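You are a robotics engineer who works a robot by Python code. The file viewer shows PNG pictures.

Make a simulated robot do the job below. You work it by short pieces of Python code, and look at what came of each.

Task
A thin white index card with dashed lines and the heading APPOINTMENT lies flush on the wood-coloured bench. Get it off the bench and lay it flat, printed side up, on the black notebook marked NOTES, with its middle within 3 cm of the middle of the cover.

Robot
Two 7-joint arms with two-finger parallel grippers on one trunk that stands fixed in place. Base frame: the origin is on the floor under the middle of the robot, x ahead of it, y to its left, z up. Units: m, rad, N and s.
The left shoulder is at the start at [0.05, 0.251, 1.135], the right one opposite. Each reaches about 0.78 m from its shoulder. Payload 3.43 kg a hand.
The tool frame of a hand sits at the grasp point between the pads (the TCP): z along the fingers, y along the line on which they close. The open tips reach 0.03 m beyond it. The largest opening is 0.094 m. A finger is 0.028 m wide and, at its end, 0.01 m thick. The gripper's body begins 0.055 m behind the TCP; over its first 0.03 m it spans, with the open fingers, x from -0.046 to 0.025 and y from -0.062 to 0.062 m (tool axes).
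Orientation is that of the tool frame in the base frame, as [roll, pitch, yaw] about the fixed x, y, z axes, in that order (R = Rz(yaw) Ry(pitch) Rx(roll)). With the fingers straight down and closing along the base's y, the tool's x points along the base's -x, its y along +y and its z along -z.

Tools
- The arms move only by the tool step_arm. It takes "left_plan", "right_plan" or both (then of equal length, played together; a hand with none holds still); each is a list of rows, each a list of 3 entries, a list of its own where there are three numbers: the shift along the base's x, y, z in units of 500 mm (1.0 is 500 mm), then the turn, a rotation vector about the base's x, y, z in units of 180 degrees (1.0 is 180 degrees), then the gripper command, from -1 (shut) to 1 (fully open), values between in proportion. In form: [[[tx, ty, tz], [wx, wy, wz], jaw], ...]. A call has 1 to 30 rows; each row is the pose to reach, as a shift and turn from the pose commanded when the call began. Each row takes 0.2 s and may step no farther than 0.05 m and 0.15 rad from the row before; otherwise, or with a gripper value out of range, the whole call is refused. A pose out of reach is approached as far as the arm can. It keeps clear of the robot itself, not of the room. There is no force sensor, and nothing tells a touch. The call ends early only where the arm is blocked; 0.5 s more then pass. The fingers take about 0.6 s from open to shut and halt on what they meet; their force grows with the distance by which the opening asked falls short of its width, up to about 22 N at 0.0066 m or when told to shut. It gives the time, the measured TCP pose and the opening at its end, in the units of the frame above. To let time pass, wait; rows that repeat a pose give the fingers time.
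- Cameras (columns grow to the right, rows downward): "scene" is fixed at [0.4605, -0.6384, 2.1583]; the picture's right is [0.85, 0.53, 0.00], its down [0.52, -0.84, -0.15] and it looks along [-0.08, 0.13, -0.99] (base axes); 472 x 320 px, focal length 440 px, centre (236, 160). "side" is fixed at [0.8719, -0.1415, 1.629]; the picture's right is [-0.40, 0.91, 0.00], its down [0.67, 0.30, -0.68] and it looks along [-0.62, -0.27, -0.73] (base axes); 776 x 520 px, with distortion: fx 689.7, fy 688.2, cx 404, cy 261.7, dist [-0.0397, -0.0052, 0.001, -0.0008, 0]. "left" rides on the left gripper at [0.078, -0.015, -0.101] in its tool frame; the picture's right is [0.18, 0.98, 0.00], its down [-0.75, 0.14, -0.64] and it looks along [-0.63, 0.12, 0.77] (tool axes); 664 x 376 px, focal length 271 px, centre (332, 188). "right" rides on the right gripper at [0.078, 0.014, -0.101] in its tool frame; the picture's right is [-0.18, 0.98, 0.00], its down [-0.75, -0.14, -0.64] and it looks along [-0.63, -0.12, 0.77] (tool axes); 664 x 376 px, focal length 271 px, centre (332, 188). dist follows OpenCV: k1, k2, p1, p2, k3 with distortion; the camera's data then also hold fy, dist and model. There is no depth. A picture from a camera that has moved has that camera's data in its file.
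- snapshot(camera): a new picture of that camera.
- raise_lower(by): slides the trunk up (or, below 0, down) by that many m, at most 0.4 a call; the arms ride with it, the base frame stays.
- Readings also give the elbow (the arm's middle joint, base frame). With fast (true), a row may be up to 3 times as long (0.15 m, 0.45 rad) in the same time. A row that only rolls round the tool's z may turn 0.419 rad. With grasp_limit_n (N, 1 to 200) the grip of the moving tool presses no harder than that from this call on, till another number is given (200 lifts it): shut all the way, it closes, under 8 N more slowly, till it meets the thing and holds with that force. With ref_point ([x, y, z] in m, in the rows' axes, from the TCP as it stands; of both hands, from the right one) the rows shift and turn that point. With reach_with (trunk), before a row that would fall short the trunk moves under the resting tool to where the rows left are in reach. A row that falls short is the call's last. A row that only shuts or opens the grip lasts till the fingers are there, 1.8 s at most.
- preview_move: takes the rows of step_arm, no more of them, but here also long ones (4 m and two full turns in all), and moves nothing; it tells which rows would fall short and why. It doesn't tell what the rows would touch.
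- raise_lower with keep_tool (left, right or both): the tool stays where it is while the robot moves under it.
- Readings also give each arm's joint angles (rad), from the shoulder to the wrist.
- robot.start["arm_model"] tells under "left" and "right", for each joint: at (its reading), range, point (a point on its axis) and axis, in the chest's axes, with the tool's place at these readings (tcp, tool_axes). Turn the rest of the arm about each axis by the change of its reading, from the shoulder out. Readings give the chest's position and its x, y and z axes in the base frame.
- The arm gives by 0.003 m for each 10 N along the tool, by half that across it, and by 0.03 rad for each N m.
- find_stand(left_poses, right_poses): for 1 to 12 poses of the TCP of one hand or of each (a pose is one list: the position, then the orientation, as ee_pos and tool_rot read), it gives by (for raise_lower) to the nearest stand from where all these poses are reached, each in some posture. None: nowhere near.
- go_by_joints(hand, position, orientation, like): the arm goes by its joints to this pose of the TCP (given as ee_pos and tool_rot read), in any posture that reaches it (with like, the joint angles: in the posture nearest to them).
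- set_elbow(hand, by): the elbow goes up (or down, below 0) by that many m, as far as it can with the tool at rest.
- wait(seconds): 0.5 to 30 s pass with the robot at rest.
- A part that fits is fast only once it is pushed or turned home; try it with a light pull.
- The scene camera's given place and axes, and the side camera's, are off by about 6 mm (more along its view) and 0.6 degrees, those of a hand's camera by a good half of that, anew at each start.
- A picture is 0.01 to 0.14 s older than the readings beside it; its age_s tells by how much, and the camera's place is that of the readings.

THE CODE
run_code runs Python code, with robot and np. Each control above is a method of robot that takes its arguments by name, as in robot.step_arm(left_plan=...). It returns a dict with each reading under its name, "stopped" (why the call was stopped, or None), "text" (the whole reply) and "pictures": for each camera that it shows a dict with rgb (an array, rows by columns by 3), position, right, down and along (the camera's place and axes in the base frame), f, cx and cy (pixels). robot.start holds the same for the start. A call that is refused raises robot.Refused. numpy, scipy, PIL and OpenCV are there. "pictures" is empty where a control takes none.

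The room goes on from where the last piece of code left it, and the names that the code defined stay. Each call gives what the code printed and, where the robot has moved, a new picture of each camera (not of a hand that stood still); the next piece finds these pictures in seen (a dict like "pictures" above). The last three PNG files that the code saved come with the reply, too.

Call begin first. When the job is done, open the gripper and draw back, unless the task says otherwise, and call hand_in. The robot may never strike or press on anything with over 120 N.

Request:
begin()

```text
The code runs in /workdir/runs/start0.
clock: 0.0
left_ee_pos: [0.4016, -0.0451, 1.0416]
left_tool_rot: [3.14, 0.001, 3.141]
left_opening: 0.0937
left_joint angles: [1.765, 0.012, -1.482, 1.424, -1.393, 1.688, -1.71]
left_elbow: [0.345, 0.2346, 1.1905]
right_ee_pos: [0.3514, -0.4076, 1.1091]
right_tool_rot: [-3.141, 0.0, 3.141]
right_opening: 0.0942
right_joint angles: [-0.094, 2.059, 0.328, 1.885, -1.042, 1.611, -2.712]
right_elbow: [0.0802, -0.5139, 1.2758]
trunk travel left (down, up): [-0.35, 0.082]
chest position: [-0.0003, -0.001, 1.134]
chest axes: [[1.0, 0.0, 0.0], [0.0, 1.0, 0.0], [0.0, 0.0, 1.0]]
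at 0 s; pictures: scene, right, left, side
```

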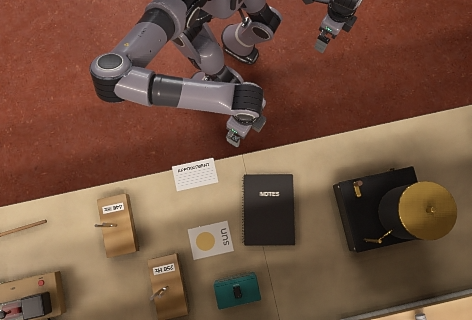

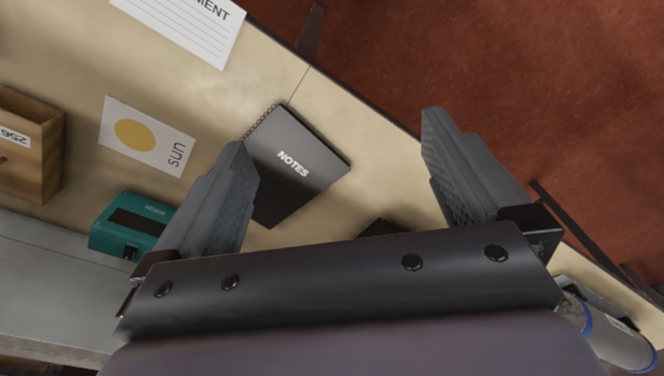

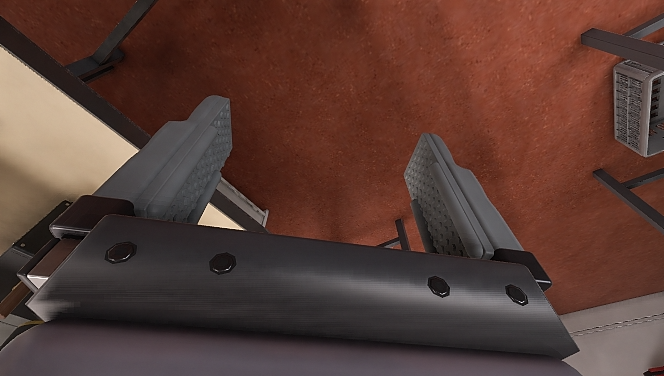

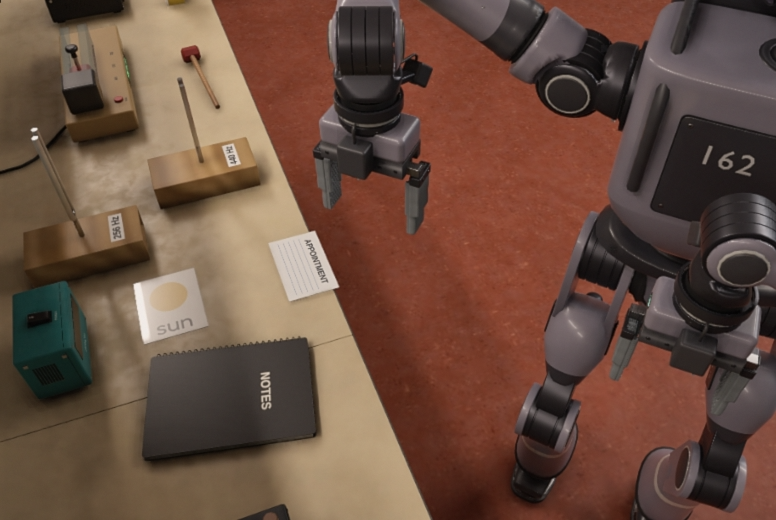

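```python
import cv2, json
from PIL import Image
print(robot.start.keys())
for k,v in robot.start['pictures'].items():
    print(k, {a:(b if a!='rgb' else b.shape) for a,b in v.items()})
print(robot.start['arm_model'])
def crop(p, box, s, name):
    im=Image.fromarray(p['rgb']).crop(box)
    im=im.resize((int(im.width*s),int(im.height*s)),Image.BICUBIC); im.save(name)
P=robot.start['pictures']
crop(P['side'],(120,200,400,480),4,'a.png')
crop(P['scene'],(150,130,330,270),6,'b.png')
crop(P['right'],(80,0,400,240),3.5,'c.png')
```

```text
dict_keys(['stopped', 'text', 'clock', 'left_ee_pos', 'left_tool_rot', 'left_opening', 'left_joint angles', 'left_elbow', 'right_ee_pos', 'right_tool_rot', 'right_opening', 'right_joint angles', 'right_elbow', 'trunk travel left (down, up)', 'chest position', 'chest axes', 'pictures', 'arm_model'])
scene {'position': array([ 0.4605, -0.6384,  2.1583]), 'right': array([0.8495, 0.5276, 0.    ]), 'down': array([ 0.5215, -0.8397, -0.1511]), 'along': array([-0.0797,  0.1284, -0.9885]), 'f': 439.6, 'cx': 236.0, 'cy': 160.0, 'age_s': 0.095, 'rgb': (320, 472, 3)}
right {'position': array([ 0.273 , -0.3934,  1.21  ]), 'right': array([ 0.1832,  0.983 , -0.0011]), 'down': array([ 0.7537, -0.1397,  0.6422]), 'along': array([ 0.6313, -0.1185, -0.7665]), 'f': 270.7, 'cx': 332.0, 'cy': 188.0, 'age_s': 0.023, 'rgb': (376, 664, 3)}
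left {'position': array([ 0.3227, -0.0599,  1.1413]), 'right': array([-1.851e-01,  9.827e-01, -6.000e-04]), 'down': array([0.7542, 0.1425, 0.641 ]), 'along': array([ 0.63  ,  0.1182, -0.7675]), 'f': 270.7, 'cx': 332.0, 'cy': 188.0, 'age_s': 0.039, 'rgb': (376, 664, 3)}
side {'position': array([ 0.8719, -0.1415,  1.629 ]), 'right': array([-0.4047,  0.9144,  0.    ]), 'down': array([ 0.6711,  0.297 , -0.6793]), 'along': array([-0.6212, -0.2749, -0.7339]), 'f': 689.7, 'cx': 404.0, 'cy': 261.7, 'fy': 688.2, 'dist': array([-0.0397, -0.0052,  0.001 , -0.0008,  0.    ]), 'model': 'radial', 'age_s': 0.083, 'rgb': (520, 776, 3)}
{'left': {'at': [1.76383, 0.01134, -1.48126, 1.42419, -1.3919, 1.68791, -1.70955], 'range': [[-1.15192, 2.96706], [-0.40143, 2.56563], [-2.56563, 2.56563], [0.03491, 2.51327], [-2.86234, 2.86234], [-2.00713, 2.00713], [-3.00197, 3.00197]], 'point': [[0.05, 0.1867, 0.0], [0.05, 0.2511, 0.0], [0.1376, 0.2522, 0.0171], [0.3419, 0.2346, 0.0589], [0.374, 0.1471, 0.0732], [0.401, -0.0455, 0.0961], [0.401, -0.0455, 0.0411]], 'axis': [[0.0, -1.0, 0.0], [-0.1919, 0.0, 0.9814], [-0.9814, -0.0114, -0.1918], [0.1921, -0.0893, -0.9773], [-0.1374, 0.9836, -0.1169], [0.9904, 0.1384, 0.0], [0.0, 0.0001, 1.0]], 'slides': [False, False, False, False, False, False, False], 'tcp': [0.401, -0.0455, -0.0939], 'tool_axes': [[-1.0, -0.0001, 0.0], [-0.0001, 1.0, -0.0001], [0.0, -0.0001, -1.0]]}, 'right': {'at': [-0.09372, 2.05949, 0.32777, 1.88426, -1.04144, 1.61146, -2.71224], 'range': [[-1.15192, 2.96706], [-0.40143, 2.56563], [-2.56563, 2.56563], [0.03491, 2.51327], [-2.86234, 2.86234], [-2.00713, 2.00713], [-3.00197, 3.00197]], 'point': [[0.05, -0.1867, 0.0], [0.05, -0.2511, 0.0], [0.0539, -0.33, 0.0417], [0.0824, -0.5109, 0.143], [0.173, -0.4884, 0.1568], [0.3509, -0.4069, 0.1648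], [0.3509, -0.4069, 0.1098]], 'axis': [[0.0, -1.0, 0.0], [-0.9956, 0.0, 0.0935], [0.0439, -0.883, 0.4673], [-0.2423, 0.4444, 0.8624], [0.9084, 0.416, 0.0408], [-0.4164, 0.9092, 0.0001], [0.0, 0.0002, -1.0]], 'slides': [False, False, False, False, False, False, False], 'tcp': [0.3509, -0.4069, -0.0252], 'tool_axes': [[-1.0, -0.0001, 0.0], [-0.0001, 1.0, 0.0002], [0.0, 0.0002, -1.0]]}}
at 0 s; pictures: a.png, b.png, c.png
```

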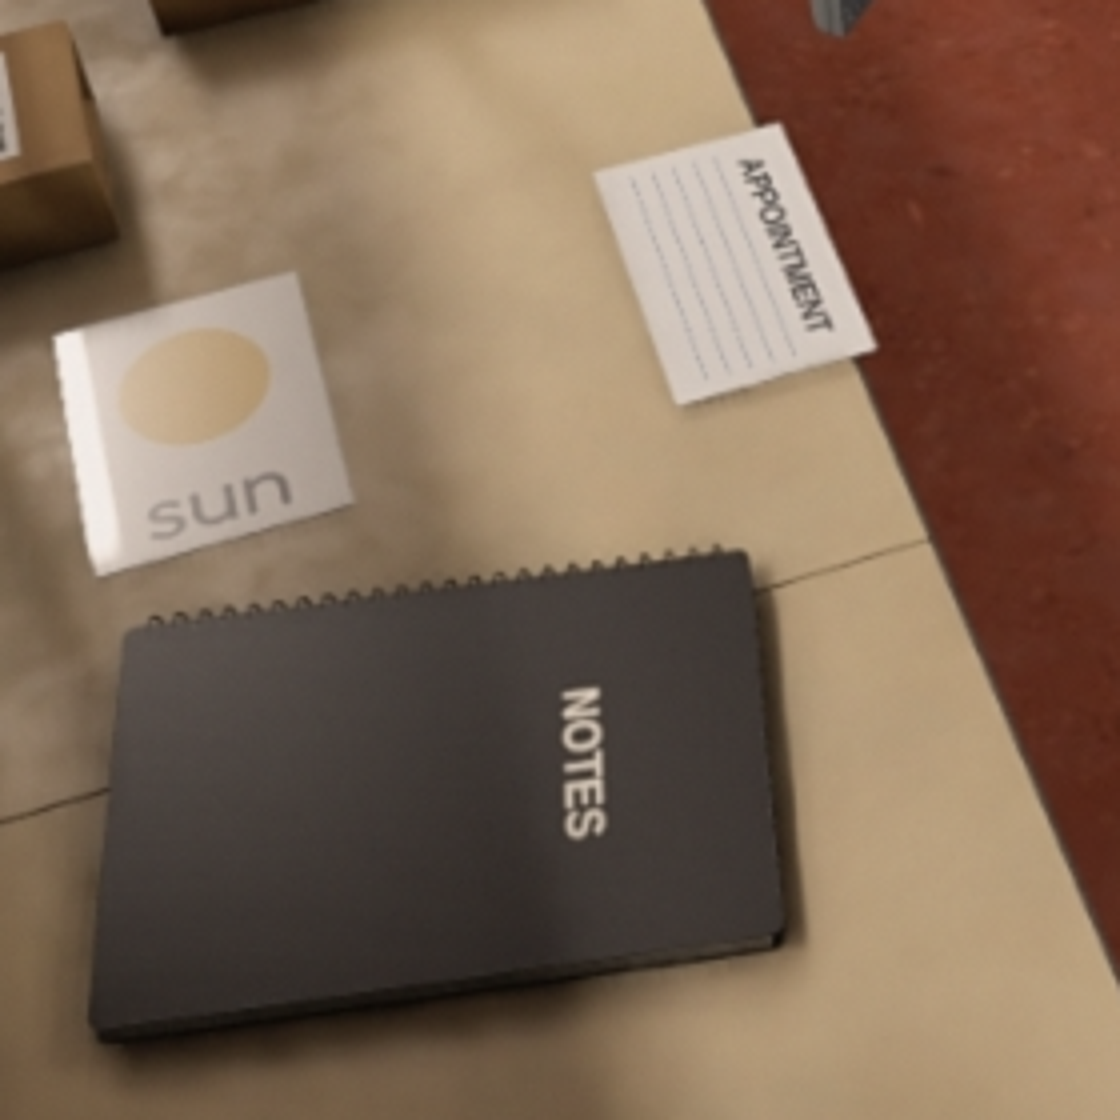

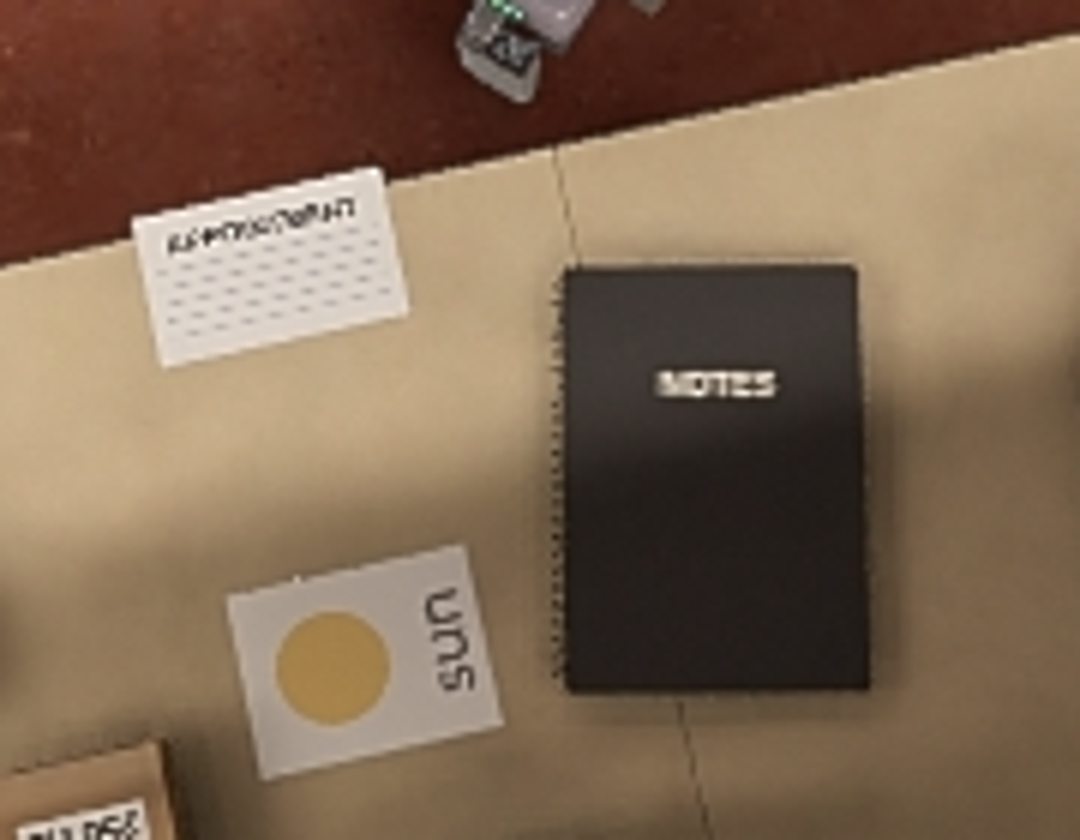

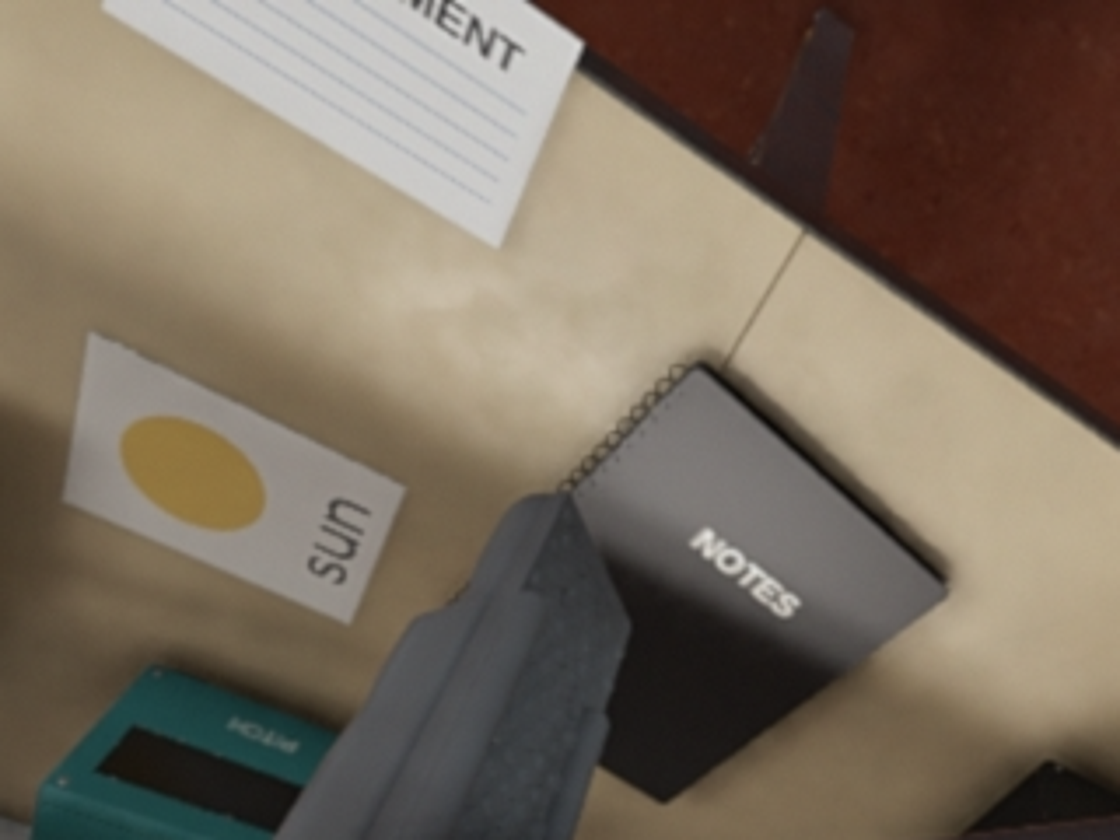

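```python
from scipy.spatial.transform import Rotation as Rot
def ray(p,u,v):
    if 'dist' in p:
        K=np.array([[p['f'],0,p['cx']],[0,p['fy'],p['cy']],[0,0,1]])
        x,y=cv2.undistortPoints(np.array([[[u,v]]],float),K,np.array(p['dist']))[0,0]
    else:
        x,y=(u-p['cx'])/p['f'],(v-p['cy'])/p['f']
    d=np.array(p['along'])+x*np.array(p['right'])+y*np.array(p['down'])
    return np.array(p['position']),d/np.linalg.norm(d)
def proj(p,X):
    d=np.array(X)-p['position']; z=d@p['along']; x=d@p['right']/z; y=d@p['down']/z
    if 'dist' in p:
        k1,k2,p1,p2,k3=p['dist']; r=x*x+y*y; c=1+k1*r+k2*r*r+k3*r**3
        x,y=x*c+2*p1*x*y+p2*(r+2*x*x), y*c+p1*(r+2*y*y)+2*p2*x*y
    return np.array([p['cx']+p['f']*x,p['cy']+p.get('fy',p['f'])*y])
def tri(rs):
    A=np.zeros((3,3));b=np.zeros(3)
    for o,d in rs:
        M=np.eye(3)-np.outer(d,d);A+=M;b+=M@o
    X=np.linalg.solve(A,b)
    return X,[round(float(np.linalg.norm(np.cross(X-o,d))),4) for o,d in rs]
def onz(p,u,v,z):
    o,d=ray(p,u,v);return o+d*(z-o[2])/d[2]
sd=lambda u,v:ray(P['side'],120+u/4,200+v/4)
sc=lambda u,v:ray(P['scene'],150+u/6,130+v/6)
rt=lambda u,v:ray(P['right'],80+u/3.5,v/3.5)
pts={'cA(top-left)':[sd(780,122),sc(131,216)],
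'cB(top-right)':[sd(877,347),sc(381,167),rt(585,42)],
'cC(bot-right)':[sd(680,405),sc(410,314),rt(499,248)],
'cD':[sd(594,173),sc(163,367),rt(102,8)],
'seam':[sd(929,541),sc(554,146),rt(806,229)],
'sun1':[sd(295,271),sc(227,596),rt(91,332)],
'sun2':[sd(354,503),sc(465,544),rt(406,486)],
'sun3':[sd(99,576),sc(504,724),rt(351,624)],
'n1':[sd(748,551),sc(567,268),rt(700,364)],
'n2':[sd(785,931),sc(857,266),rt(947,592)],
'n3':[sd(90,1025),sc(870,690),rt(664,802)],
'n4':[sd(125,631),sc(567,690)]}
np.set_printoptions(precision=4,suppress=True)
for k,v in pts.items(): print(k,*tri(v), tri(v[:2])[0])
```

```text
cA(top-left) [ 0.2041 -0.589   0.8501] [0.0045, 0.0045] [ 0.2041 -0.589   0.8501]
cB(top-right) [ 0.2968 -0.4984  0.8496] [0.0027, 0.0029, 0.0032] [ 0.2953 -0.5001  0.8485]
cC(bot-right) [ 0.35   -0.553   0.8489] [0.0019, 0.0043, 0.0036] [ 0.347  -0.5549  0.845 ]
cD [ 0.2601 -0.6427  0.85  ] [0.0036, 0.0048, 0.0021] [ 0.2585 -0.6435  0.8487]
seam [ 0.3657 -0.4424  0.8458] [0.0028, 0.004, 0.0035] [ 0.3632 -0.4443  0.8416]
sun1 [ 0.3501 -0.7203  0.8495] [0.0047, 0.0069, 0.0031] [ 0.3474 -0.7221  0.8461]
sun2 [ 0.4349 -0.6357  0.8487] [0.0036, 0.0057, 0.0035] [ 0.4322 -0.638   0.8444]
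sun3 [ 0.4981 -0.6985  0.8499] [0.0037, 0.0068, 0.0042] [ 0.495  -0.7019  0.8435]
n1 [ 0.4035 -0.4927  0.8578] [0.0025, 0.0032, 0.0035] [ 0.4017 -0.4948  0.8554]
n2 [ 0.5262 -0.4137  0.8577] [0.0019, 0.0051, 0.0038] [ 0.5232 -0.4157  0.8478]
n3 [ 0.6395 -0.589   0.8579] [0.0035, 0.0066, 0.0047] [ 0.6374 -0.5931  0.8492]
n4 [ 0.5132 -0.6722  0.852 ] [0.0056, 0.0056] [ 0.5132 -0.6722  0.852 ]
at 0 s; pictures: none, as the robot has not moved
```

```python
zb=0.848
E=[onz(P['side'],u,v,zb) for u,v in [(212,0),(295,200),(352.3,335.2),(431,520)]]
print(np.array(E))
E2=[onz(P['scene'],u,v,zb) for u,v in [(0,207.5),(150,174.7),(330,135.6),(472,104.5)]]
print(np.array(E2))
for Ee in (E,E2):
    d=Ee[-1]-Ee[0]; print(np.degrees(np.arctan2(d[1],d[0])))
a=np.radians(44.3)
e=np.array([np.cos(a),np.sin(a),0]); n=np.array([np.sin(a),-np.cos(a),0]); up=np.array([0,0,1.])
def Rm(z,y):
    z=np.array(z,float);z/=np.linalg.norm(z);y=np.array(y,float);y-=z*(y@z);y/=np.linalg.norm(y)
    return np.column_stack([np.cross(y,z),y,z])
def rpy(R): return Rot.from_matrix(R).as_euler('xyz')
AM=robot.start['arm_model']['right']
def fk(q,chest=np.array([0,-0.001,1.134]),AM=AM):
    R=np.eye(3);t=np.zeros(3);pts=[]
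    for i in range(7):
        p=np.array(AM['point'][i]);ax=np.array(AM['axis'][i]);ax=ax/np.linalg.norm(ax)
        Ri=Rot.from_rotvec(ax*(q[i]-AM['at'][i])).as_matrix()
        pts.append(R@p+t+chest)
        t=R@(p-Ri@p)+t;R=R@Ri
    return R@np.array(AM['tcp'])+t+chest, R@np.array(AM['tool_axes']).T, np.array(pts)
from scipy.optimize import least_squares
lo,hi=np.array(AM['range']).T
def ik(p,R,q0,chest=np.array([0,-0.001,1.134]),w=0.002):
    def f(q):
        pp,RR,_=fk(q,chest)
        return np.r_[pp-p,0.3*Rot.from_matrix(RR@R.T).as_rotvec(),w*(q-q0)]
    s=least_squares(f,np.clip(q0,lo+.01,hi-.01),bounds=(lo,hi))
    return s.x,np.linalg.norm(s.fun[:6])
pg=np.array([0.25,-0.544,0.849])-0.012*n
rng=np.random.default_rng(0)
for sgn in (1,-1):
    R=Rm(n,sgn*up)
    print('sgn',sgn,rpy(R), robot.find_stand(right_poses=[list(pg)+list(rpy(R))])['text'])
    for k in range(12):
        q,err=ik(pg,R,rng.uniform(lo,hi))
        if err<0.003: print(q.round(2),round(err,4),'margin',np.minimum(q-lo,hi-q).min().round(2),fk(q)[2][3])
```

```text
[[-0.392  -1.2081  0.848 ]
 [ 0.1553 -0.6594  0.848 ]
 [ 0.3691 -0.4434  0.848 ]
 [ 0.5689 -0.2415  0.848 ]]
[[-0.1646 -0.9586  0.848 ]
 [ 0.1592 -0.6422  0.848 ]
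 [ 0.5581 -0.2536  0.848 ]
 [ 0.8802  0.0613  0.848 ]]
45.16685733634634
44.30795767804302
sgn 1 [1.5708 0.     0.7732] by: 0.0
[ 1.14  1.44 -2.57  2.1   2.43  1.94  1.09] 0.0 margin 0.0 [ 0.0894 -0.5455  1.0973]
[-0.51 -0.28  0.81  2.1  -0.9   0.05  2.66] 0.0001 margin 0.12 [-0.0806 -0.1831  0.8748]
[-0.61 -0.18  0.71  2.1  -1.81 -0.11 -2.64] 0.0 margin 0.22 [-0.1069 -0.2108  0.8837]
[ 0.89  1.47 -2.29  2.1  -0.75 -1.91 -2.09] 0.0001 margin 0.09 [ 0.0767 -0.5467  1.0954]
[ 0.33  1.49 -1.7   2.1  -0.79 -1.87 -2.14] 0.0 margin 0.13 [ 0.0614 -0.5473  1.0925]
[-0.53 -0.26  0.79  2.1   2.86 -0.03 -1.09] 0.0001 margin 0.0 [-0.0859 -0.1881  0.8763]
sgn -1 [-1.5708  0.     -2.3684] by: 0.0
[-0.55 -0.25  0.78  2.1  -2.86 -0.03  1.51] 0.0001 margin 0.0 [-0.0892 -0.1913  0.8772]
[-0.14  1.49 -1.21  2.1  -0.82 -1.85  0.98] 0.0001 margin 0.16 [ 0.0511 -0.5472  1.0902]
[ 2.97  1.65  1.97  2.1   2.32  1.84 -2.16] 0.0001 margin 0.0 [ 0.0502 -0.5472  1.09  ]
[ 0.86 -0.33  2.26  2.1   1.14 -1.39  2.88] 0.0 margin 0.07 [ 0.2591 -0.1694  0.938 ]
[-1.02  0.67  0.19  2.1  -1.28 -1.07  0.55] 0.0001 margin 0.13 [-0.1363 -0.4398  0.996 ]
[ 1.14  1.44 -2.57  2.1  -0.71 -1.94  1.09] 0.0001 margin 0.0 [ 0.0894 -0.5455  1.0973]
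[-0.53 -0.26  0.79  2.1   2.86 -0.03  2.06] 0.0001 margin 0.0 [-0.0859 -0.188   0.8763]
[ 1.14 -0.03  2.57  2.1  -2.24  1.75 -0.47] 0.0001 margin 0.0 [ 0.3131 -0.2552  0.9934]
[ 1.14 -0.03  2.57  2.1   0.9  -1.75  2.67] 0.0001 margin 0.0 [ 0.3132 -0.2553  0.9935]
[-0.56 -0.24  0.77  2.1   0.71  0.04 -2.06] 0.0001 margin 0.16 [-0.0923 -0.1945  0.8782]
[ 1.14 -0.03  2.57  2.1   0.9  -1.75  2.67] 0.0001 margin 0.0 [ 0.3131 -0.2553  0.9935]
at 0 s; pictures: scene, side
```

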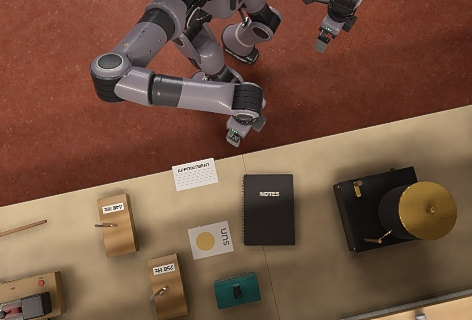

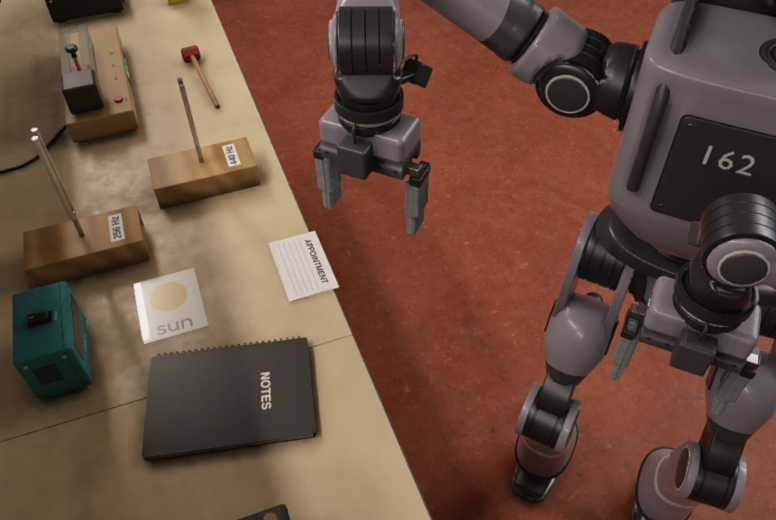

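```python
S={'p':np.array(robot.start['right_ee_pos']),'R':Rot.from_euler('xyz',robot.start['right_tool_rot']).as_matrix(),'jaw':1.0,'last':robot.start}
def meas(r=None):
    r=r or S['last']
    return np.array(r['right_ee_pos']),Rot.from_euler('xyz',r['right_tool_rot']).as_matrix()
def rows_to(p,R,jaw,step=0.03,rstep=0.12,p0=None,R0=None):
    p0=S['p'] if p0 is None else p0; R0=S['R'] if R0 is None else R0
    dp=np.array(p)-p0; w=Rot.from_matrix(R@R0.T).as_rotvec()
    N=max(1,int(np.ceil(max(np.linalg.norm(dp)/step,np.linalg.norm(w)/rstep))))
    return [[list(dp*(i/N)/0.5),list(w*(i/N)/np.pi),float(jaw)] for i in range(1,N+1)]
def report(r):
    p,R=meas(r)
    print('t',r['clock'],'pos',p,'err mm',((p-S['p'])*1000).round(1),'roterr deg',np.degrees(Rot.from_matrix(R@S['R'].T).as_rotvec()).round(2),'open',r['right_opening'],'q',r['right_joint angles'],'elbow',r['right_elbow'],'chest',r['chest position'][2],'stopped',r['stopped'])
def move(p=None,R=None,jaw=None,step=0.03,rstep=0.12,hold=0,quiet=False,**kw):
    p=S['p'].copy() if p is None else np.array(p,float); R=S['R'] if R is None else R; jaw=S['jaw'] if jaw is None else jaw
    rows=rows_to(p,R,jaw,step,rstep); rows+= [rows[-1]]*hold
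    assert len(rows)<=30,len(rows)
    r=robot.step_arm(right_plan=rows,**kw)
    S.update(p=p,R=R,jaw=jaw,last=r)
    if not quiet or r['stopped']: report(r)
    if r['stopped']: print(r['text'])
    return r
a=np.radians(44.7)
e=np.array([np.cos(a),np.sin(a),0]); n=np.array([np.sin(a),-np.cos(a),0])
cc=np.array([0.278,-0.571,zb])
Rd=Rm(-up,e)
print(robot.preview_move(right_plan=rows_to(cc+0.13*up,Rd,1))['text'])
views=[]
r=move(cc+0.20*up-0.0*n,Rd,hold=1); views.append(r['pictures'])
print(r['pictures'].keys())
r=move(cc+0.10*up+0.02*n,Rd,hold=1); views.append(r['pictures'])
Image.fromarray(views[0]['right']['rgb']).save('a.png')
```

```text
every row is in reach
t 1.9 pos [ 0.2802 -0.5686  1.0472] err mm [ 2.2  2.4 -0.8] roterr deg [0.15 0.1  0.29] open 0.0942 q [0.642, 2.005, -0.646, 1.751, -1.222, 1.553, -2.443] elbow [-0.0056, -0.5287, 1.2368] chest 1.1359 stopped None
dict_keys([])
t 3.4 pos [ 0.2934 -0.5824  0.9486] err mm [1.3 2.8 0.6] roterr deg [ 0.02  0.06 -0.05] open 0.0942 q [0.586, 1.888, -0.845, 1.724, -1.335, 1.307, -2.44] elbow [0.0215, -0.5374, 1.208] chest 1.1359 stopped None
Traceback (most recent call last):
  File "code4", line 32, in <module>
    Image.fromarray(views[0]['right']['rgb']).save('a.png')
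                    ~~~~~~~~^^^^^^^^^
KeyError: 'right'
at 3 s; pictures: scene, right, side
```

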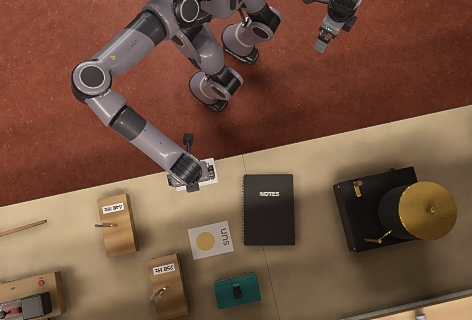

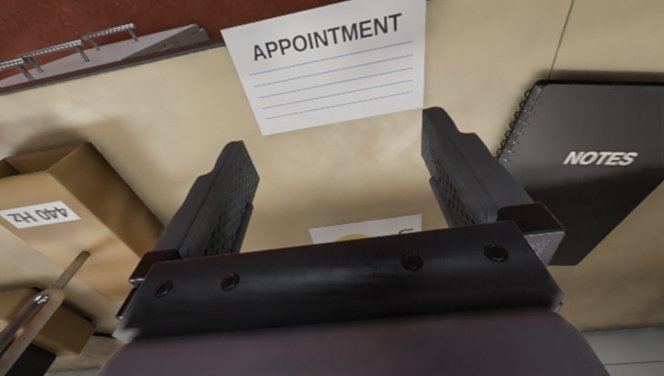

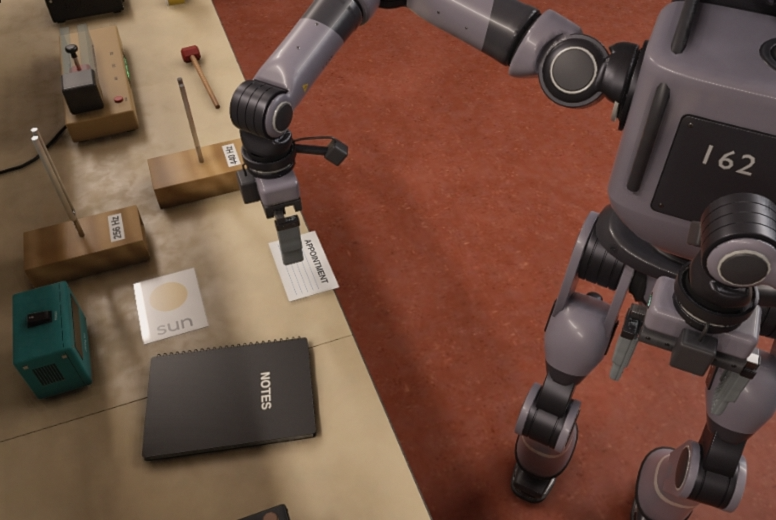

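```python
def snap(cam='right'):
    r=robot.snapshot(camera=cam); return r['pictures'][cam]
V=[]
for d in [(-0.02,0,0.08),(-0.08,0.0,0.16),(-0.03,0.09,0.13)]:
    r=move(cc+d[0]*n+d[1]*e+d[2]*up,Rd,hold=2); robot.wait(seconds=0.5)
    V.append(snap())
for i,v in enumerate(V):
    crop(v,(0,0,664,376),2,'abc'[i]+'.png'); print(v['position'],v['along'],v['age_s'])
```

```text
t 4.4 pos [ 0.2653 -0.5534  0.9272] err mm [ 1.4  3.4 -0.8] roterr deg [-0.06 -0.02 -0.05] open 0.0942 q [0.597, 1.99, -0.977, 1.904, -1.332, 1.155, -2.372] elbow [-0.0001, -0.5318, 1.2283] chest 1.1359 stopped None
t 6.3 pos [ 0.2205 -0.5143  1.0058] err mm [-1.2 -0.2 -2.2] roterr deg [-0.06 -0.02 -0.05] open 0.0942 q [0.721, 2.255, -0.911, 2.131, -1.169, 1.267, -2.363] elbow [-0.0565, -0.4938, 1.275] chest 1.1359 stopped None
t 8.0 pos [ 0.3212 -0.4873  0.976 ] err mm [ 0.3 -0.9 -2. ] roterr deg [-0.06  0.15 -0.05] open 0.0942 q [0.433, 1.815, -0.489, 1.953, -1.379, 1.452, -2.089] elbow [0.0399, -0.5403, 1.1986] chest 1.1329 stopped None
[ 0.221  -0.4897  1.0283] [ 0.3596 -0.5307 -0.7675] 0.03
[ 0.176  -0.4487  1.1067] [ 0.3579 -0.5307 -0.7683] 0.042
[ 0.2754 -0.423   1.0782] [ 0.3586 -0.5309 -0.7678] 0.021
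at 9 s; pictures: scene, right, side, a.png, b.png, c.png
```

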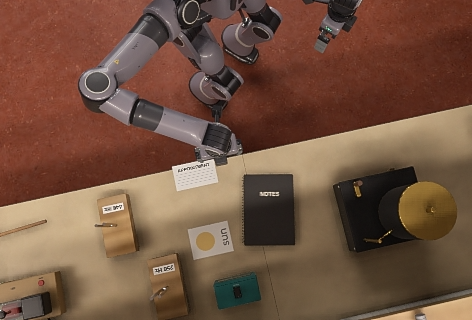

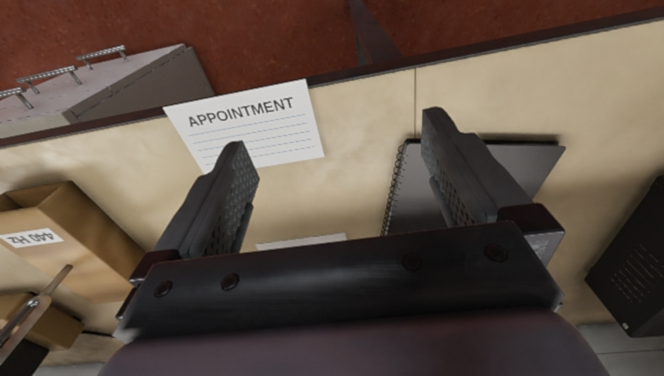

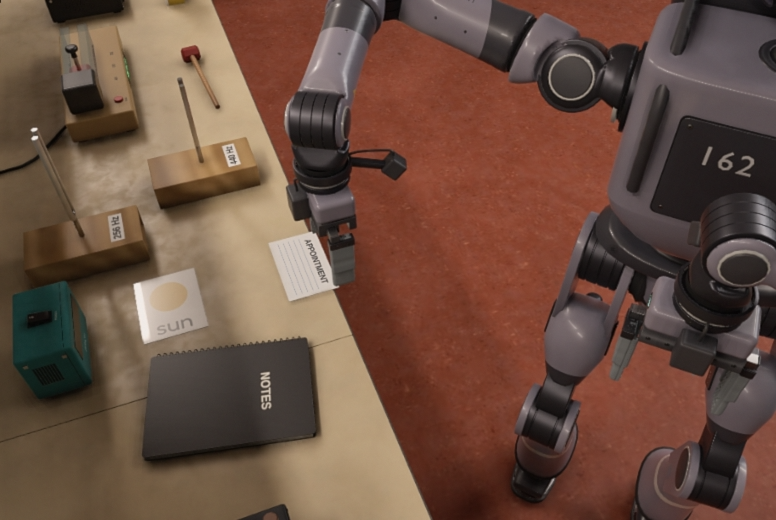

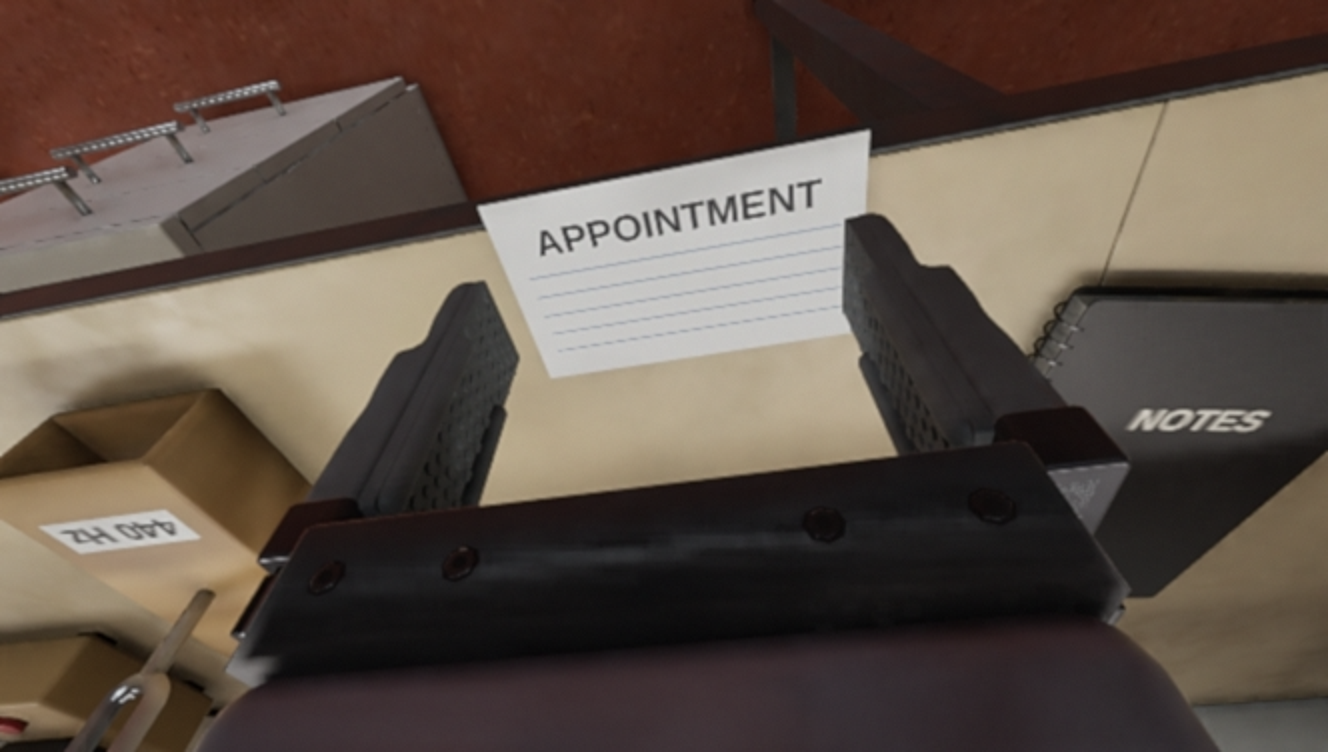

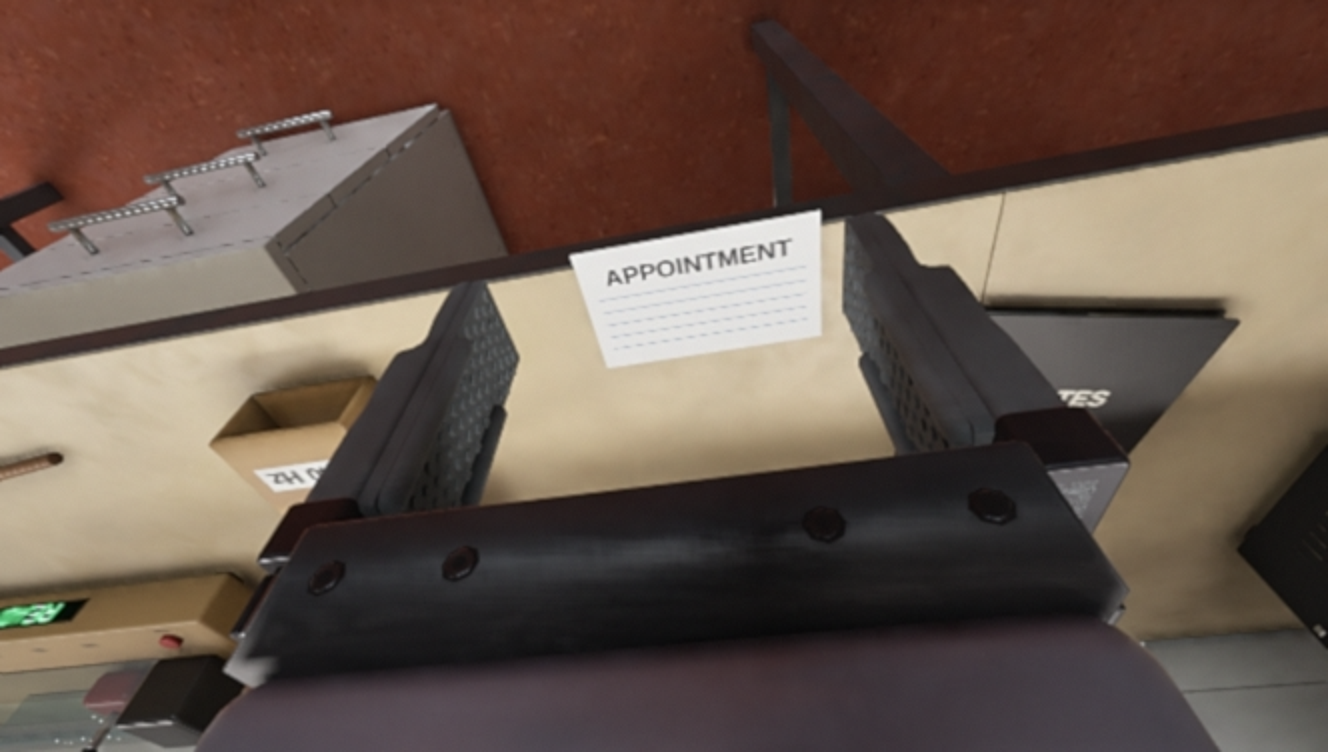

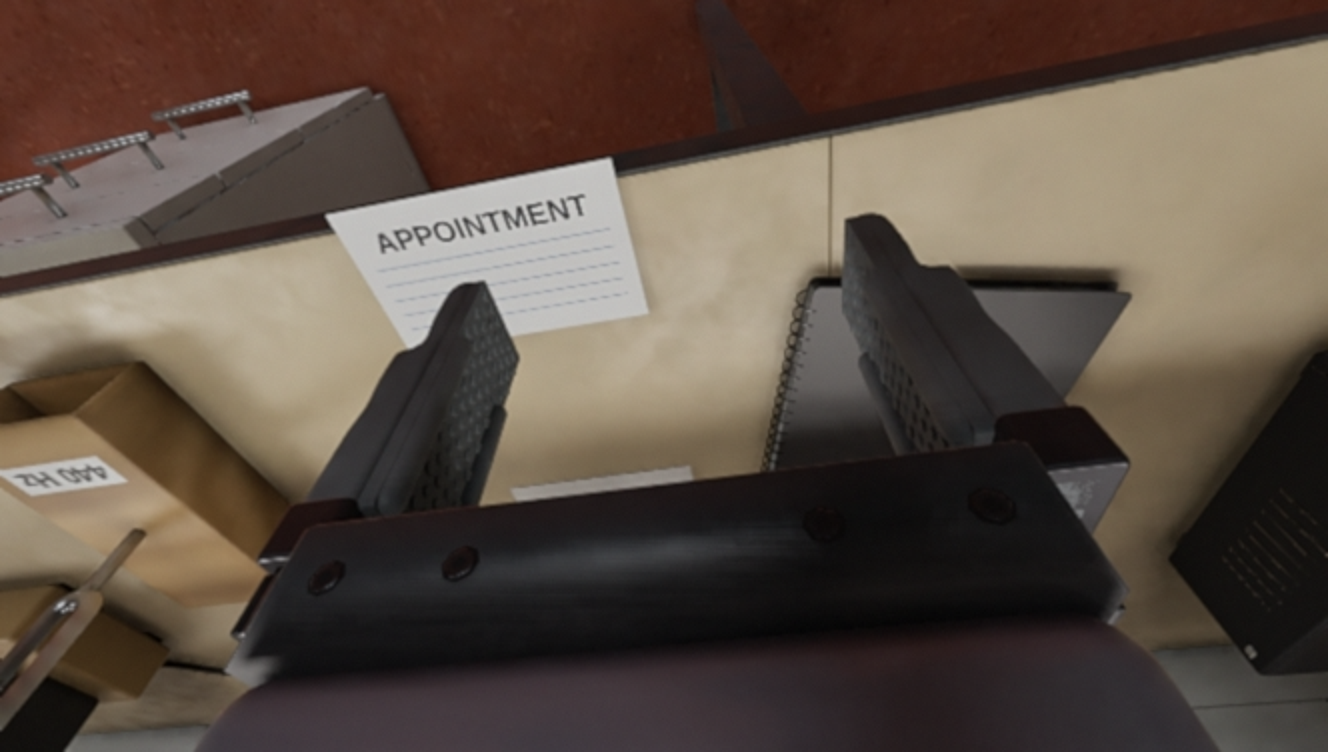

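```python
h=lambda i,u,v:ray(V[i],u/2,v/2)
pts2={'A':[h(0,477,205),h(1,569,254),h(2,326,214)],
'B':[h(0,870,129),h(1,821,209),h(2,612,157)],
'C':[h(1,821,336),h(2,649,314)],
'D':[h(0,551,378),h(1,608,368)],
'seam':[h(0,1167,101),h(1,1004,194),h(2,831,137)],
'n2':[h(1,1239,320),h(2,1131,293)]}
for k,v in pts2.items(): print(k,*tri(v))
O=np.array([0,0,0.])
def en(X): return np.array([X@e,X@n,X[2]])
for z in (0.846,0.850):
  print('z',z)
  for k,v in pts2.items():
    print(k,[en(o+d*(z-o[2])/d[2])[:2] for o,d in v])
  for i,L in enumerate([[(0,321),(486,228),(870,156),(1328,70)],[(0,368),(575,270),(1328,135)],[(0,298),(333,232),(617,177),(1328,40)]]):
    print('edge',[en(onz(V[i],u/2,v/2,z))[:2] for u,v in L])
```

```text
A [ 0.2088 -0.5836  0.8542] [0.0011, 0.0009, 0.0006]
B [ 0.2983 -0.494   0.8549] [0.0009, 0.0009, 0.0002]
C [ 0.3512 -0.5484  0.8548] [0.0004, 0.0004]
D [ 0.2646 -0.6413  0.849 ] [0.0007, 0.0007]
seam [ 0.3662 -0.4396  0.853 ] [0.0006, 0.0008, 0.0001]
n2 [ 0.5306 -0.4104  0.8587] [0.0001, 0.0001]
z 0.846
A [array([-0.2649,  0.5652]), array([-0.2646,  0.5645]), array([-0.2687,  0.5642])]
B [array([-0.1322,  0.5648]), array([-0.1338,  0.5642]), array([-0.137 ,  0.5637])]
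C [array([-0.1341,  0.6431]), array([-0.1375,  0.6429])]
D [array([-0.2644,  0.6452]), array([-0.2637,  0.6434])]
seam [array([-0.0427,  0.5733]), array([-0.0458,  0.573 ]), array([-0.0471,  0.5725])]
n2 [array([0.1028, 0.6762]), array([0.0995, 0.6749])]
edge [array([-0.4737,  0.5753]), array([-0.2651,  0.5738]), array([-0.1317,  0.5734]), array([0.0011, 0.5729])]
edge [array([-0.6339,  0.5737]), array([-0.2642,  0.5742]), array([0.0939, 0.5715])]
edge [array([-0.4538,  0.5738]), array([-0.2705,  0.5726]), array([-0.1369,  0.5722]), array([0.1323, 0.5717])]
z 0.85
A [array([-0.2632,  0.5639]), array([-0.2634,  0.5627]), array([-0.2658,  0.563 ])]
B [array([-0.1334,  0.5634]), array([-0.1347,  0.5623]), array([-0.1364,  0.5625])]
C [array([-0.1349,  0.64  ]), array([-0.1369,  0.6404])]
D [array([-0.2627,  0.6421]), array([-0.2626,  0.6403])]
seam [array([-0.0458,  0.5717]), array([-0.048,  0.571]), array([-0.0481,  0.5712])]
n2 [array([0.0983, 0.6726]), array([0.0961, 0.6718])]
edge [array([-0.4675,  0.5737]), array([-0.2634,  0.5723]), array([-0.1329,  0.5718]), array([-0.003 ,  0.5714])]
edge [array([-0.6271,  0.5717]), array([-0.2631,  0.5722]), array([0.0896, 0.5695])]
edge [array([-0.4477,  0.5725]), array([-0.2676,  0.5712]), array([-0.1363,  0.5709]), array([0.1282, 0.5703])]
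at 9 s; pictures: none, as the robot has not moved
```

```python
def W(ee,nn,z): return ee*e+nn*n+z*up
r=move(W(-0.199,0.617,0.92),Rd,jaw=-0.3,hold=3)
r=move(W(-0.199,0.617,0.892),step=0.01,hold=2)
print(en(meas()[0]))
for z in (0.889,0.887,0.885):
    r=move(W(-0.199,0.617,z),hold=1)
crop(snap(),(166,50,498,238),4,'a.png')
crop(snap('side'),(230,170,390,330),6,'b.png')
```

```text
t 10.0 pos [ 0.2912 -0.5786  0.9188] err mm [-1.3 -0.1 -1.2] roterr deg [ 0.06 -0.06  0.06] open 0.0328 q [0.463, 1.901, -0.84, 1.742, -1.318, 1.185, -2.435] elbow [0.0237, -0.5408, 1.2153] chest 1.1329 stopped None
t 11.1 pos [ 0.2923 -0.5783  0.8925] err mm [-0.2  0.2  0.5] roterr deg [-0.02 -0.15 -0.05] open 0.0328 q [0.438, 1.862, -0.874, 1.733, -1.353, 1.126, -2.423] elbow [0.0312, -0.5384, 1.2043] chest 1.1329 stopped None
[-0.199   0.6167  0.8925]
t 11.7 pos [ 0.2919 -0.5778  0.8885] err mm [-0.6  0.7 -0.5] roterr deg [ 0.06 -0.06 -0.05] open 0.0328 q [0.435, 1.855, -0.88, 1.731, -1.358, 1.117, -2.421] elbow [0.0306, -0.5416, 1.2009] chest 1.1329 stopped None
t 12.4 pos [ 0.2915 -0.5777  0.8858] err mm [-1.   0.8 -1.2] roterr deg [ 0.06 -0.06 -0.05] open 0.0328 q [0.433, 1.852, -0.88, 1.73, -1.361, 1.115, -2.417] elbow [0.0354, -0.5427, 1.1969] chest 1.1329 stopped None
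t 13.0 pos [ 0.2921 -0.5785  0.8863] err mm [-0.4  0.   1.3] roterr deg [-0.02 -0.15 -0.05] open 0.0328 q [0.431, 1.85, -0.881, 1.73, -1.363, 1.112, -2.417] elbow [0.033, -0.5404, 1.1989] chest 1.1329 stopped None
at 13 s; pictures: scene, right, side, a.png, b.png
```

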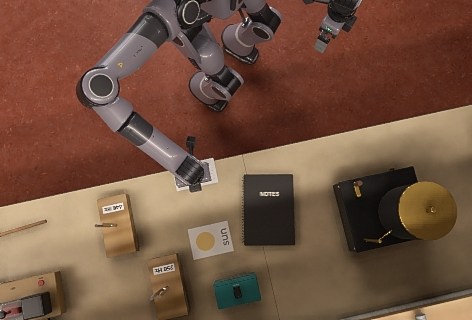

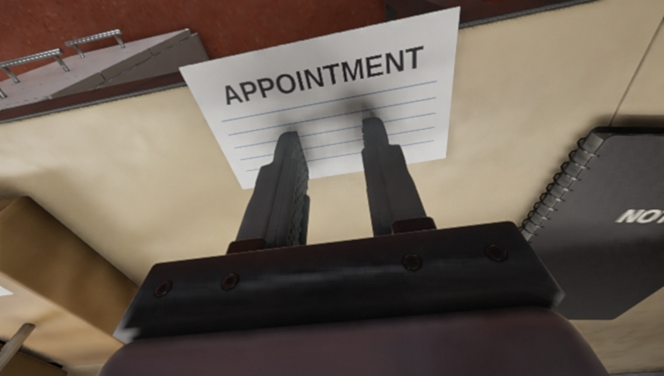

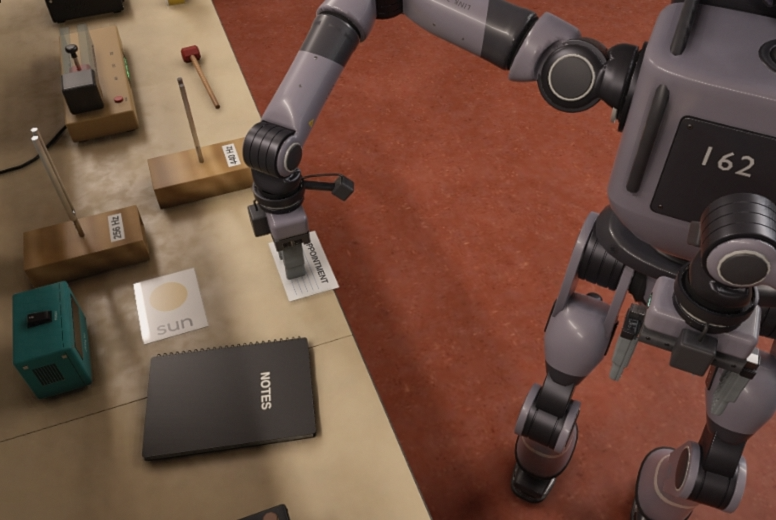

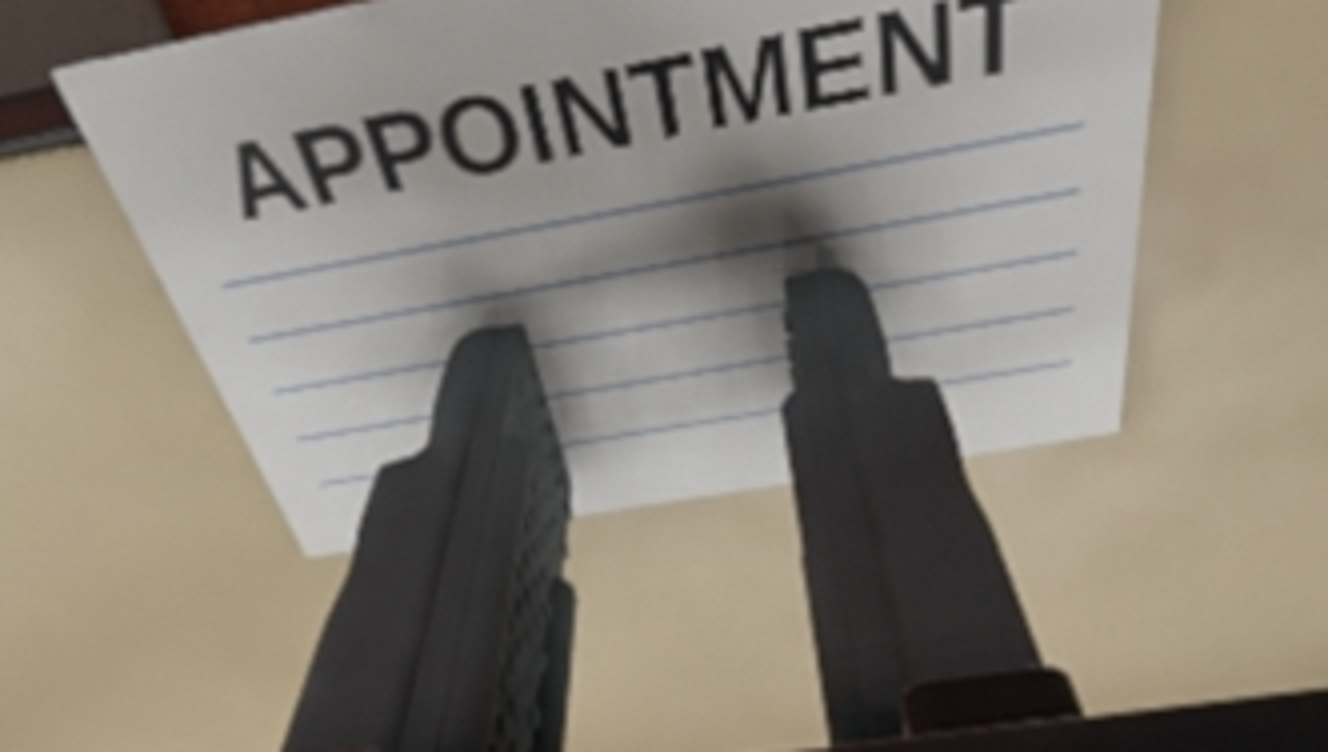

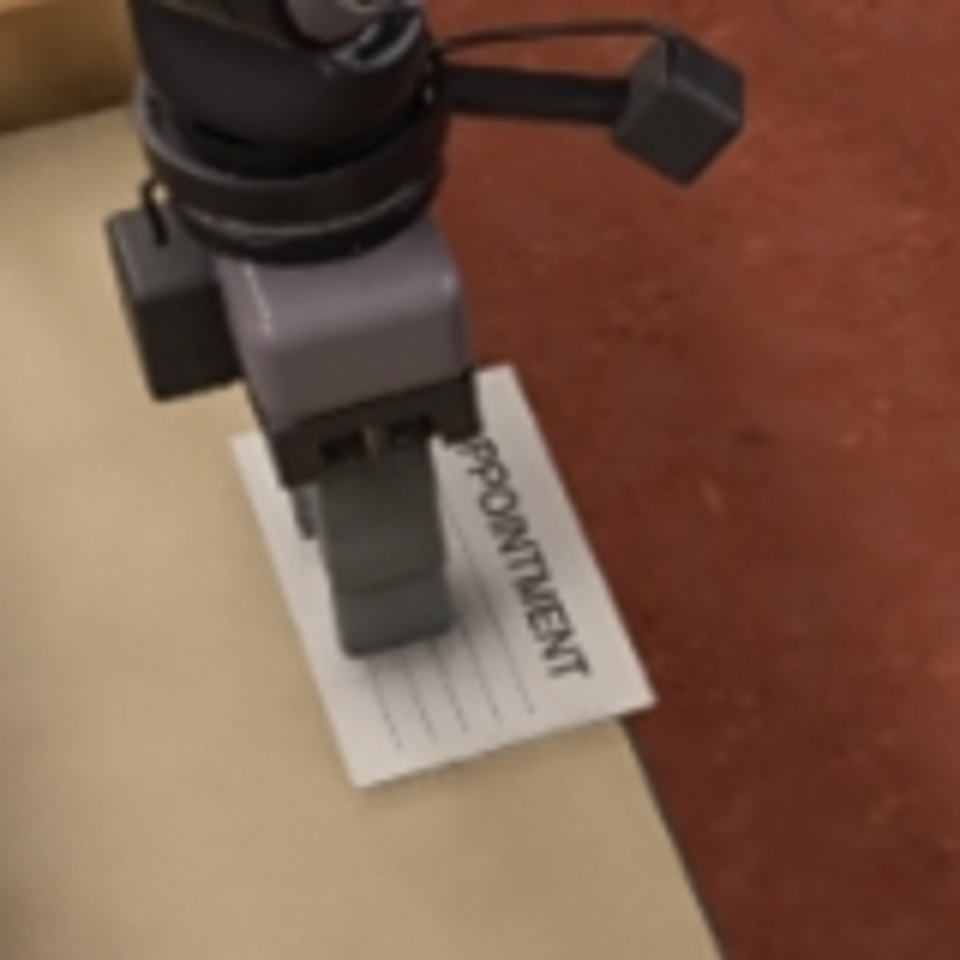

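```python
def fkz(r): 
    return en(fk(np.array(r['right_joint angles']),np.array(r['chest position']))[0])
def shift(pa,pb,box=(215,35,440,110)):
    A=cv2.cvtColor(pa['rgb'],cv2.COLOR_RGB2GRAY).astype(np.float32);B=cv2.cvtColor(pb['rgb'],cv2.COLOR_RGB2GRAY).astype(np.float32)
    x0,y0,x1,y1=box
    M=np.array([[1,0,x0],[0,1,y0]],np.float32)
    c,M=cv2.findTransformECC(A[y0:y1,x0:x1],B,M,cv2.MOTION_TRANSLATION,(3,100,1e-6),None,5)
    return M[:,2]-[x0,y0]
prev=snap(); print(fkz(S['last']))
for z in (0.884,0.883,0.882,0.881,0.880,0.879):
    r=move(W(-0.199,0.617,z),hold=2,quiet=True)
    cur=snap(); print(z,en(meas()[0]),fkz(r),shift(prev,cur)); prev=cur
crop(cur,(166,50,498,238),4,'a.png')
```

```text
[-0.1975  0.6152  0.8854]
0.884 [-0.1988  0.6152  0.8844] [-0.1977  0.6157  0.8845] [0.1332 0.8635]
0.883 [-0.2006  0.6169  0.8839] [-0.1975  0.6166  0.8833] [-0.1405 -1.3508]
0.882 [-0.1997  0.6165  0.8826] [-0.1973  0.6163  0.8819] [0.1161 0.6283]
0.881 [-0.1997  0.6165  0.8825] [-0.1975  0.6163  0.8819] [0.0155 0.2136]
0.88 [-0.1996  0.6162  0.8824] [-0.1982  0.6164  0.8821] [0.0093 0.093 ]
0.879 [-0.1996  0.6162  0.8824] [-0.1974  0.6155  0.8812] [-0.0031 -0.0178]
at 17 s; pictures: scene, right, side, a.png
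```

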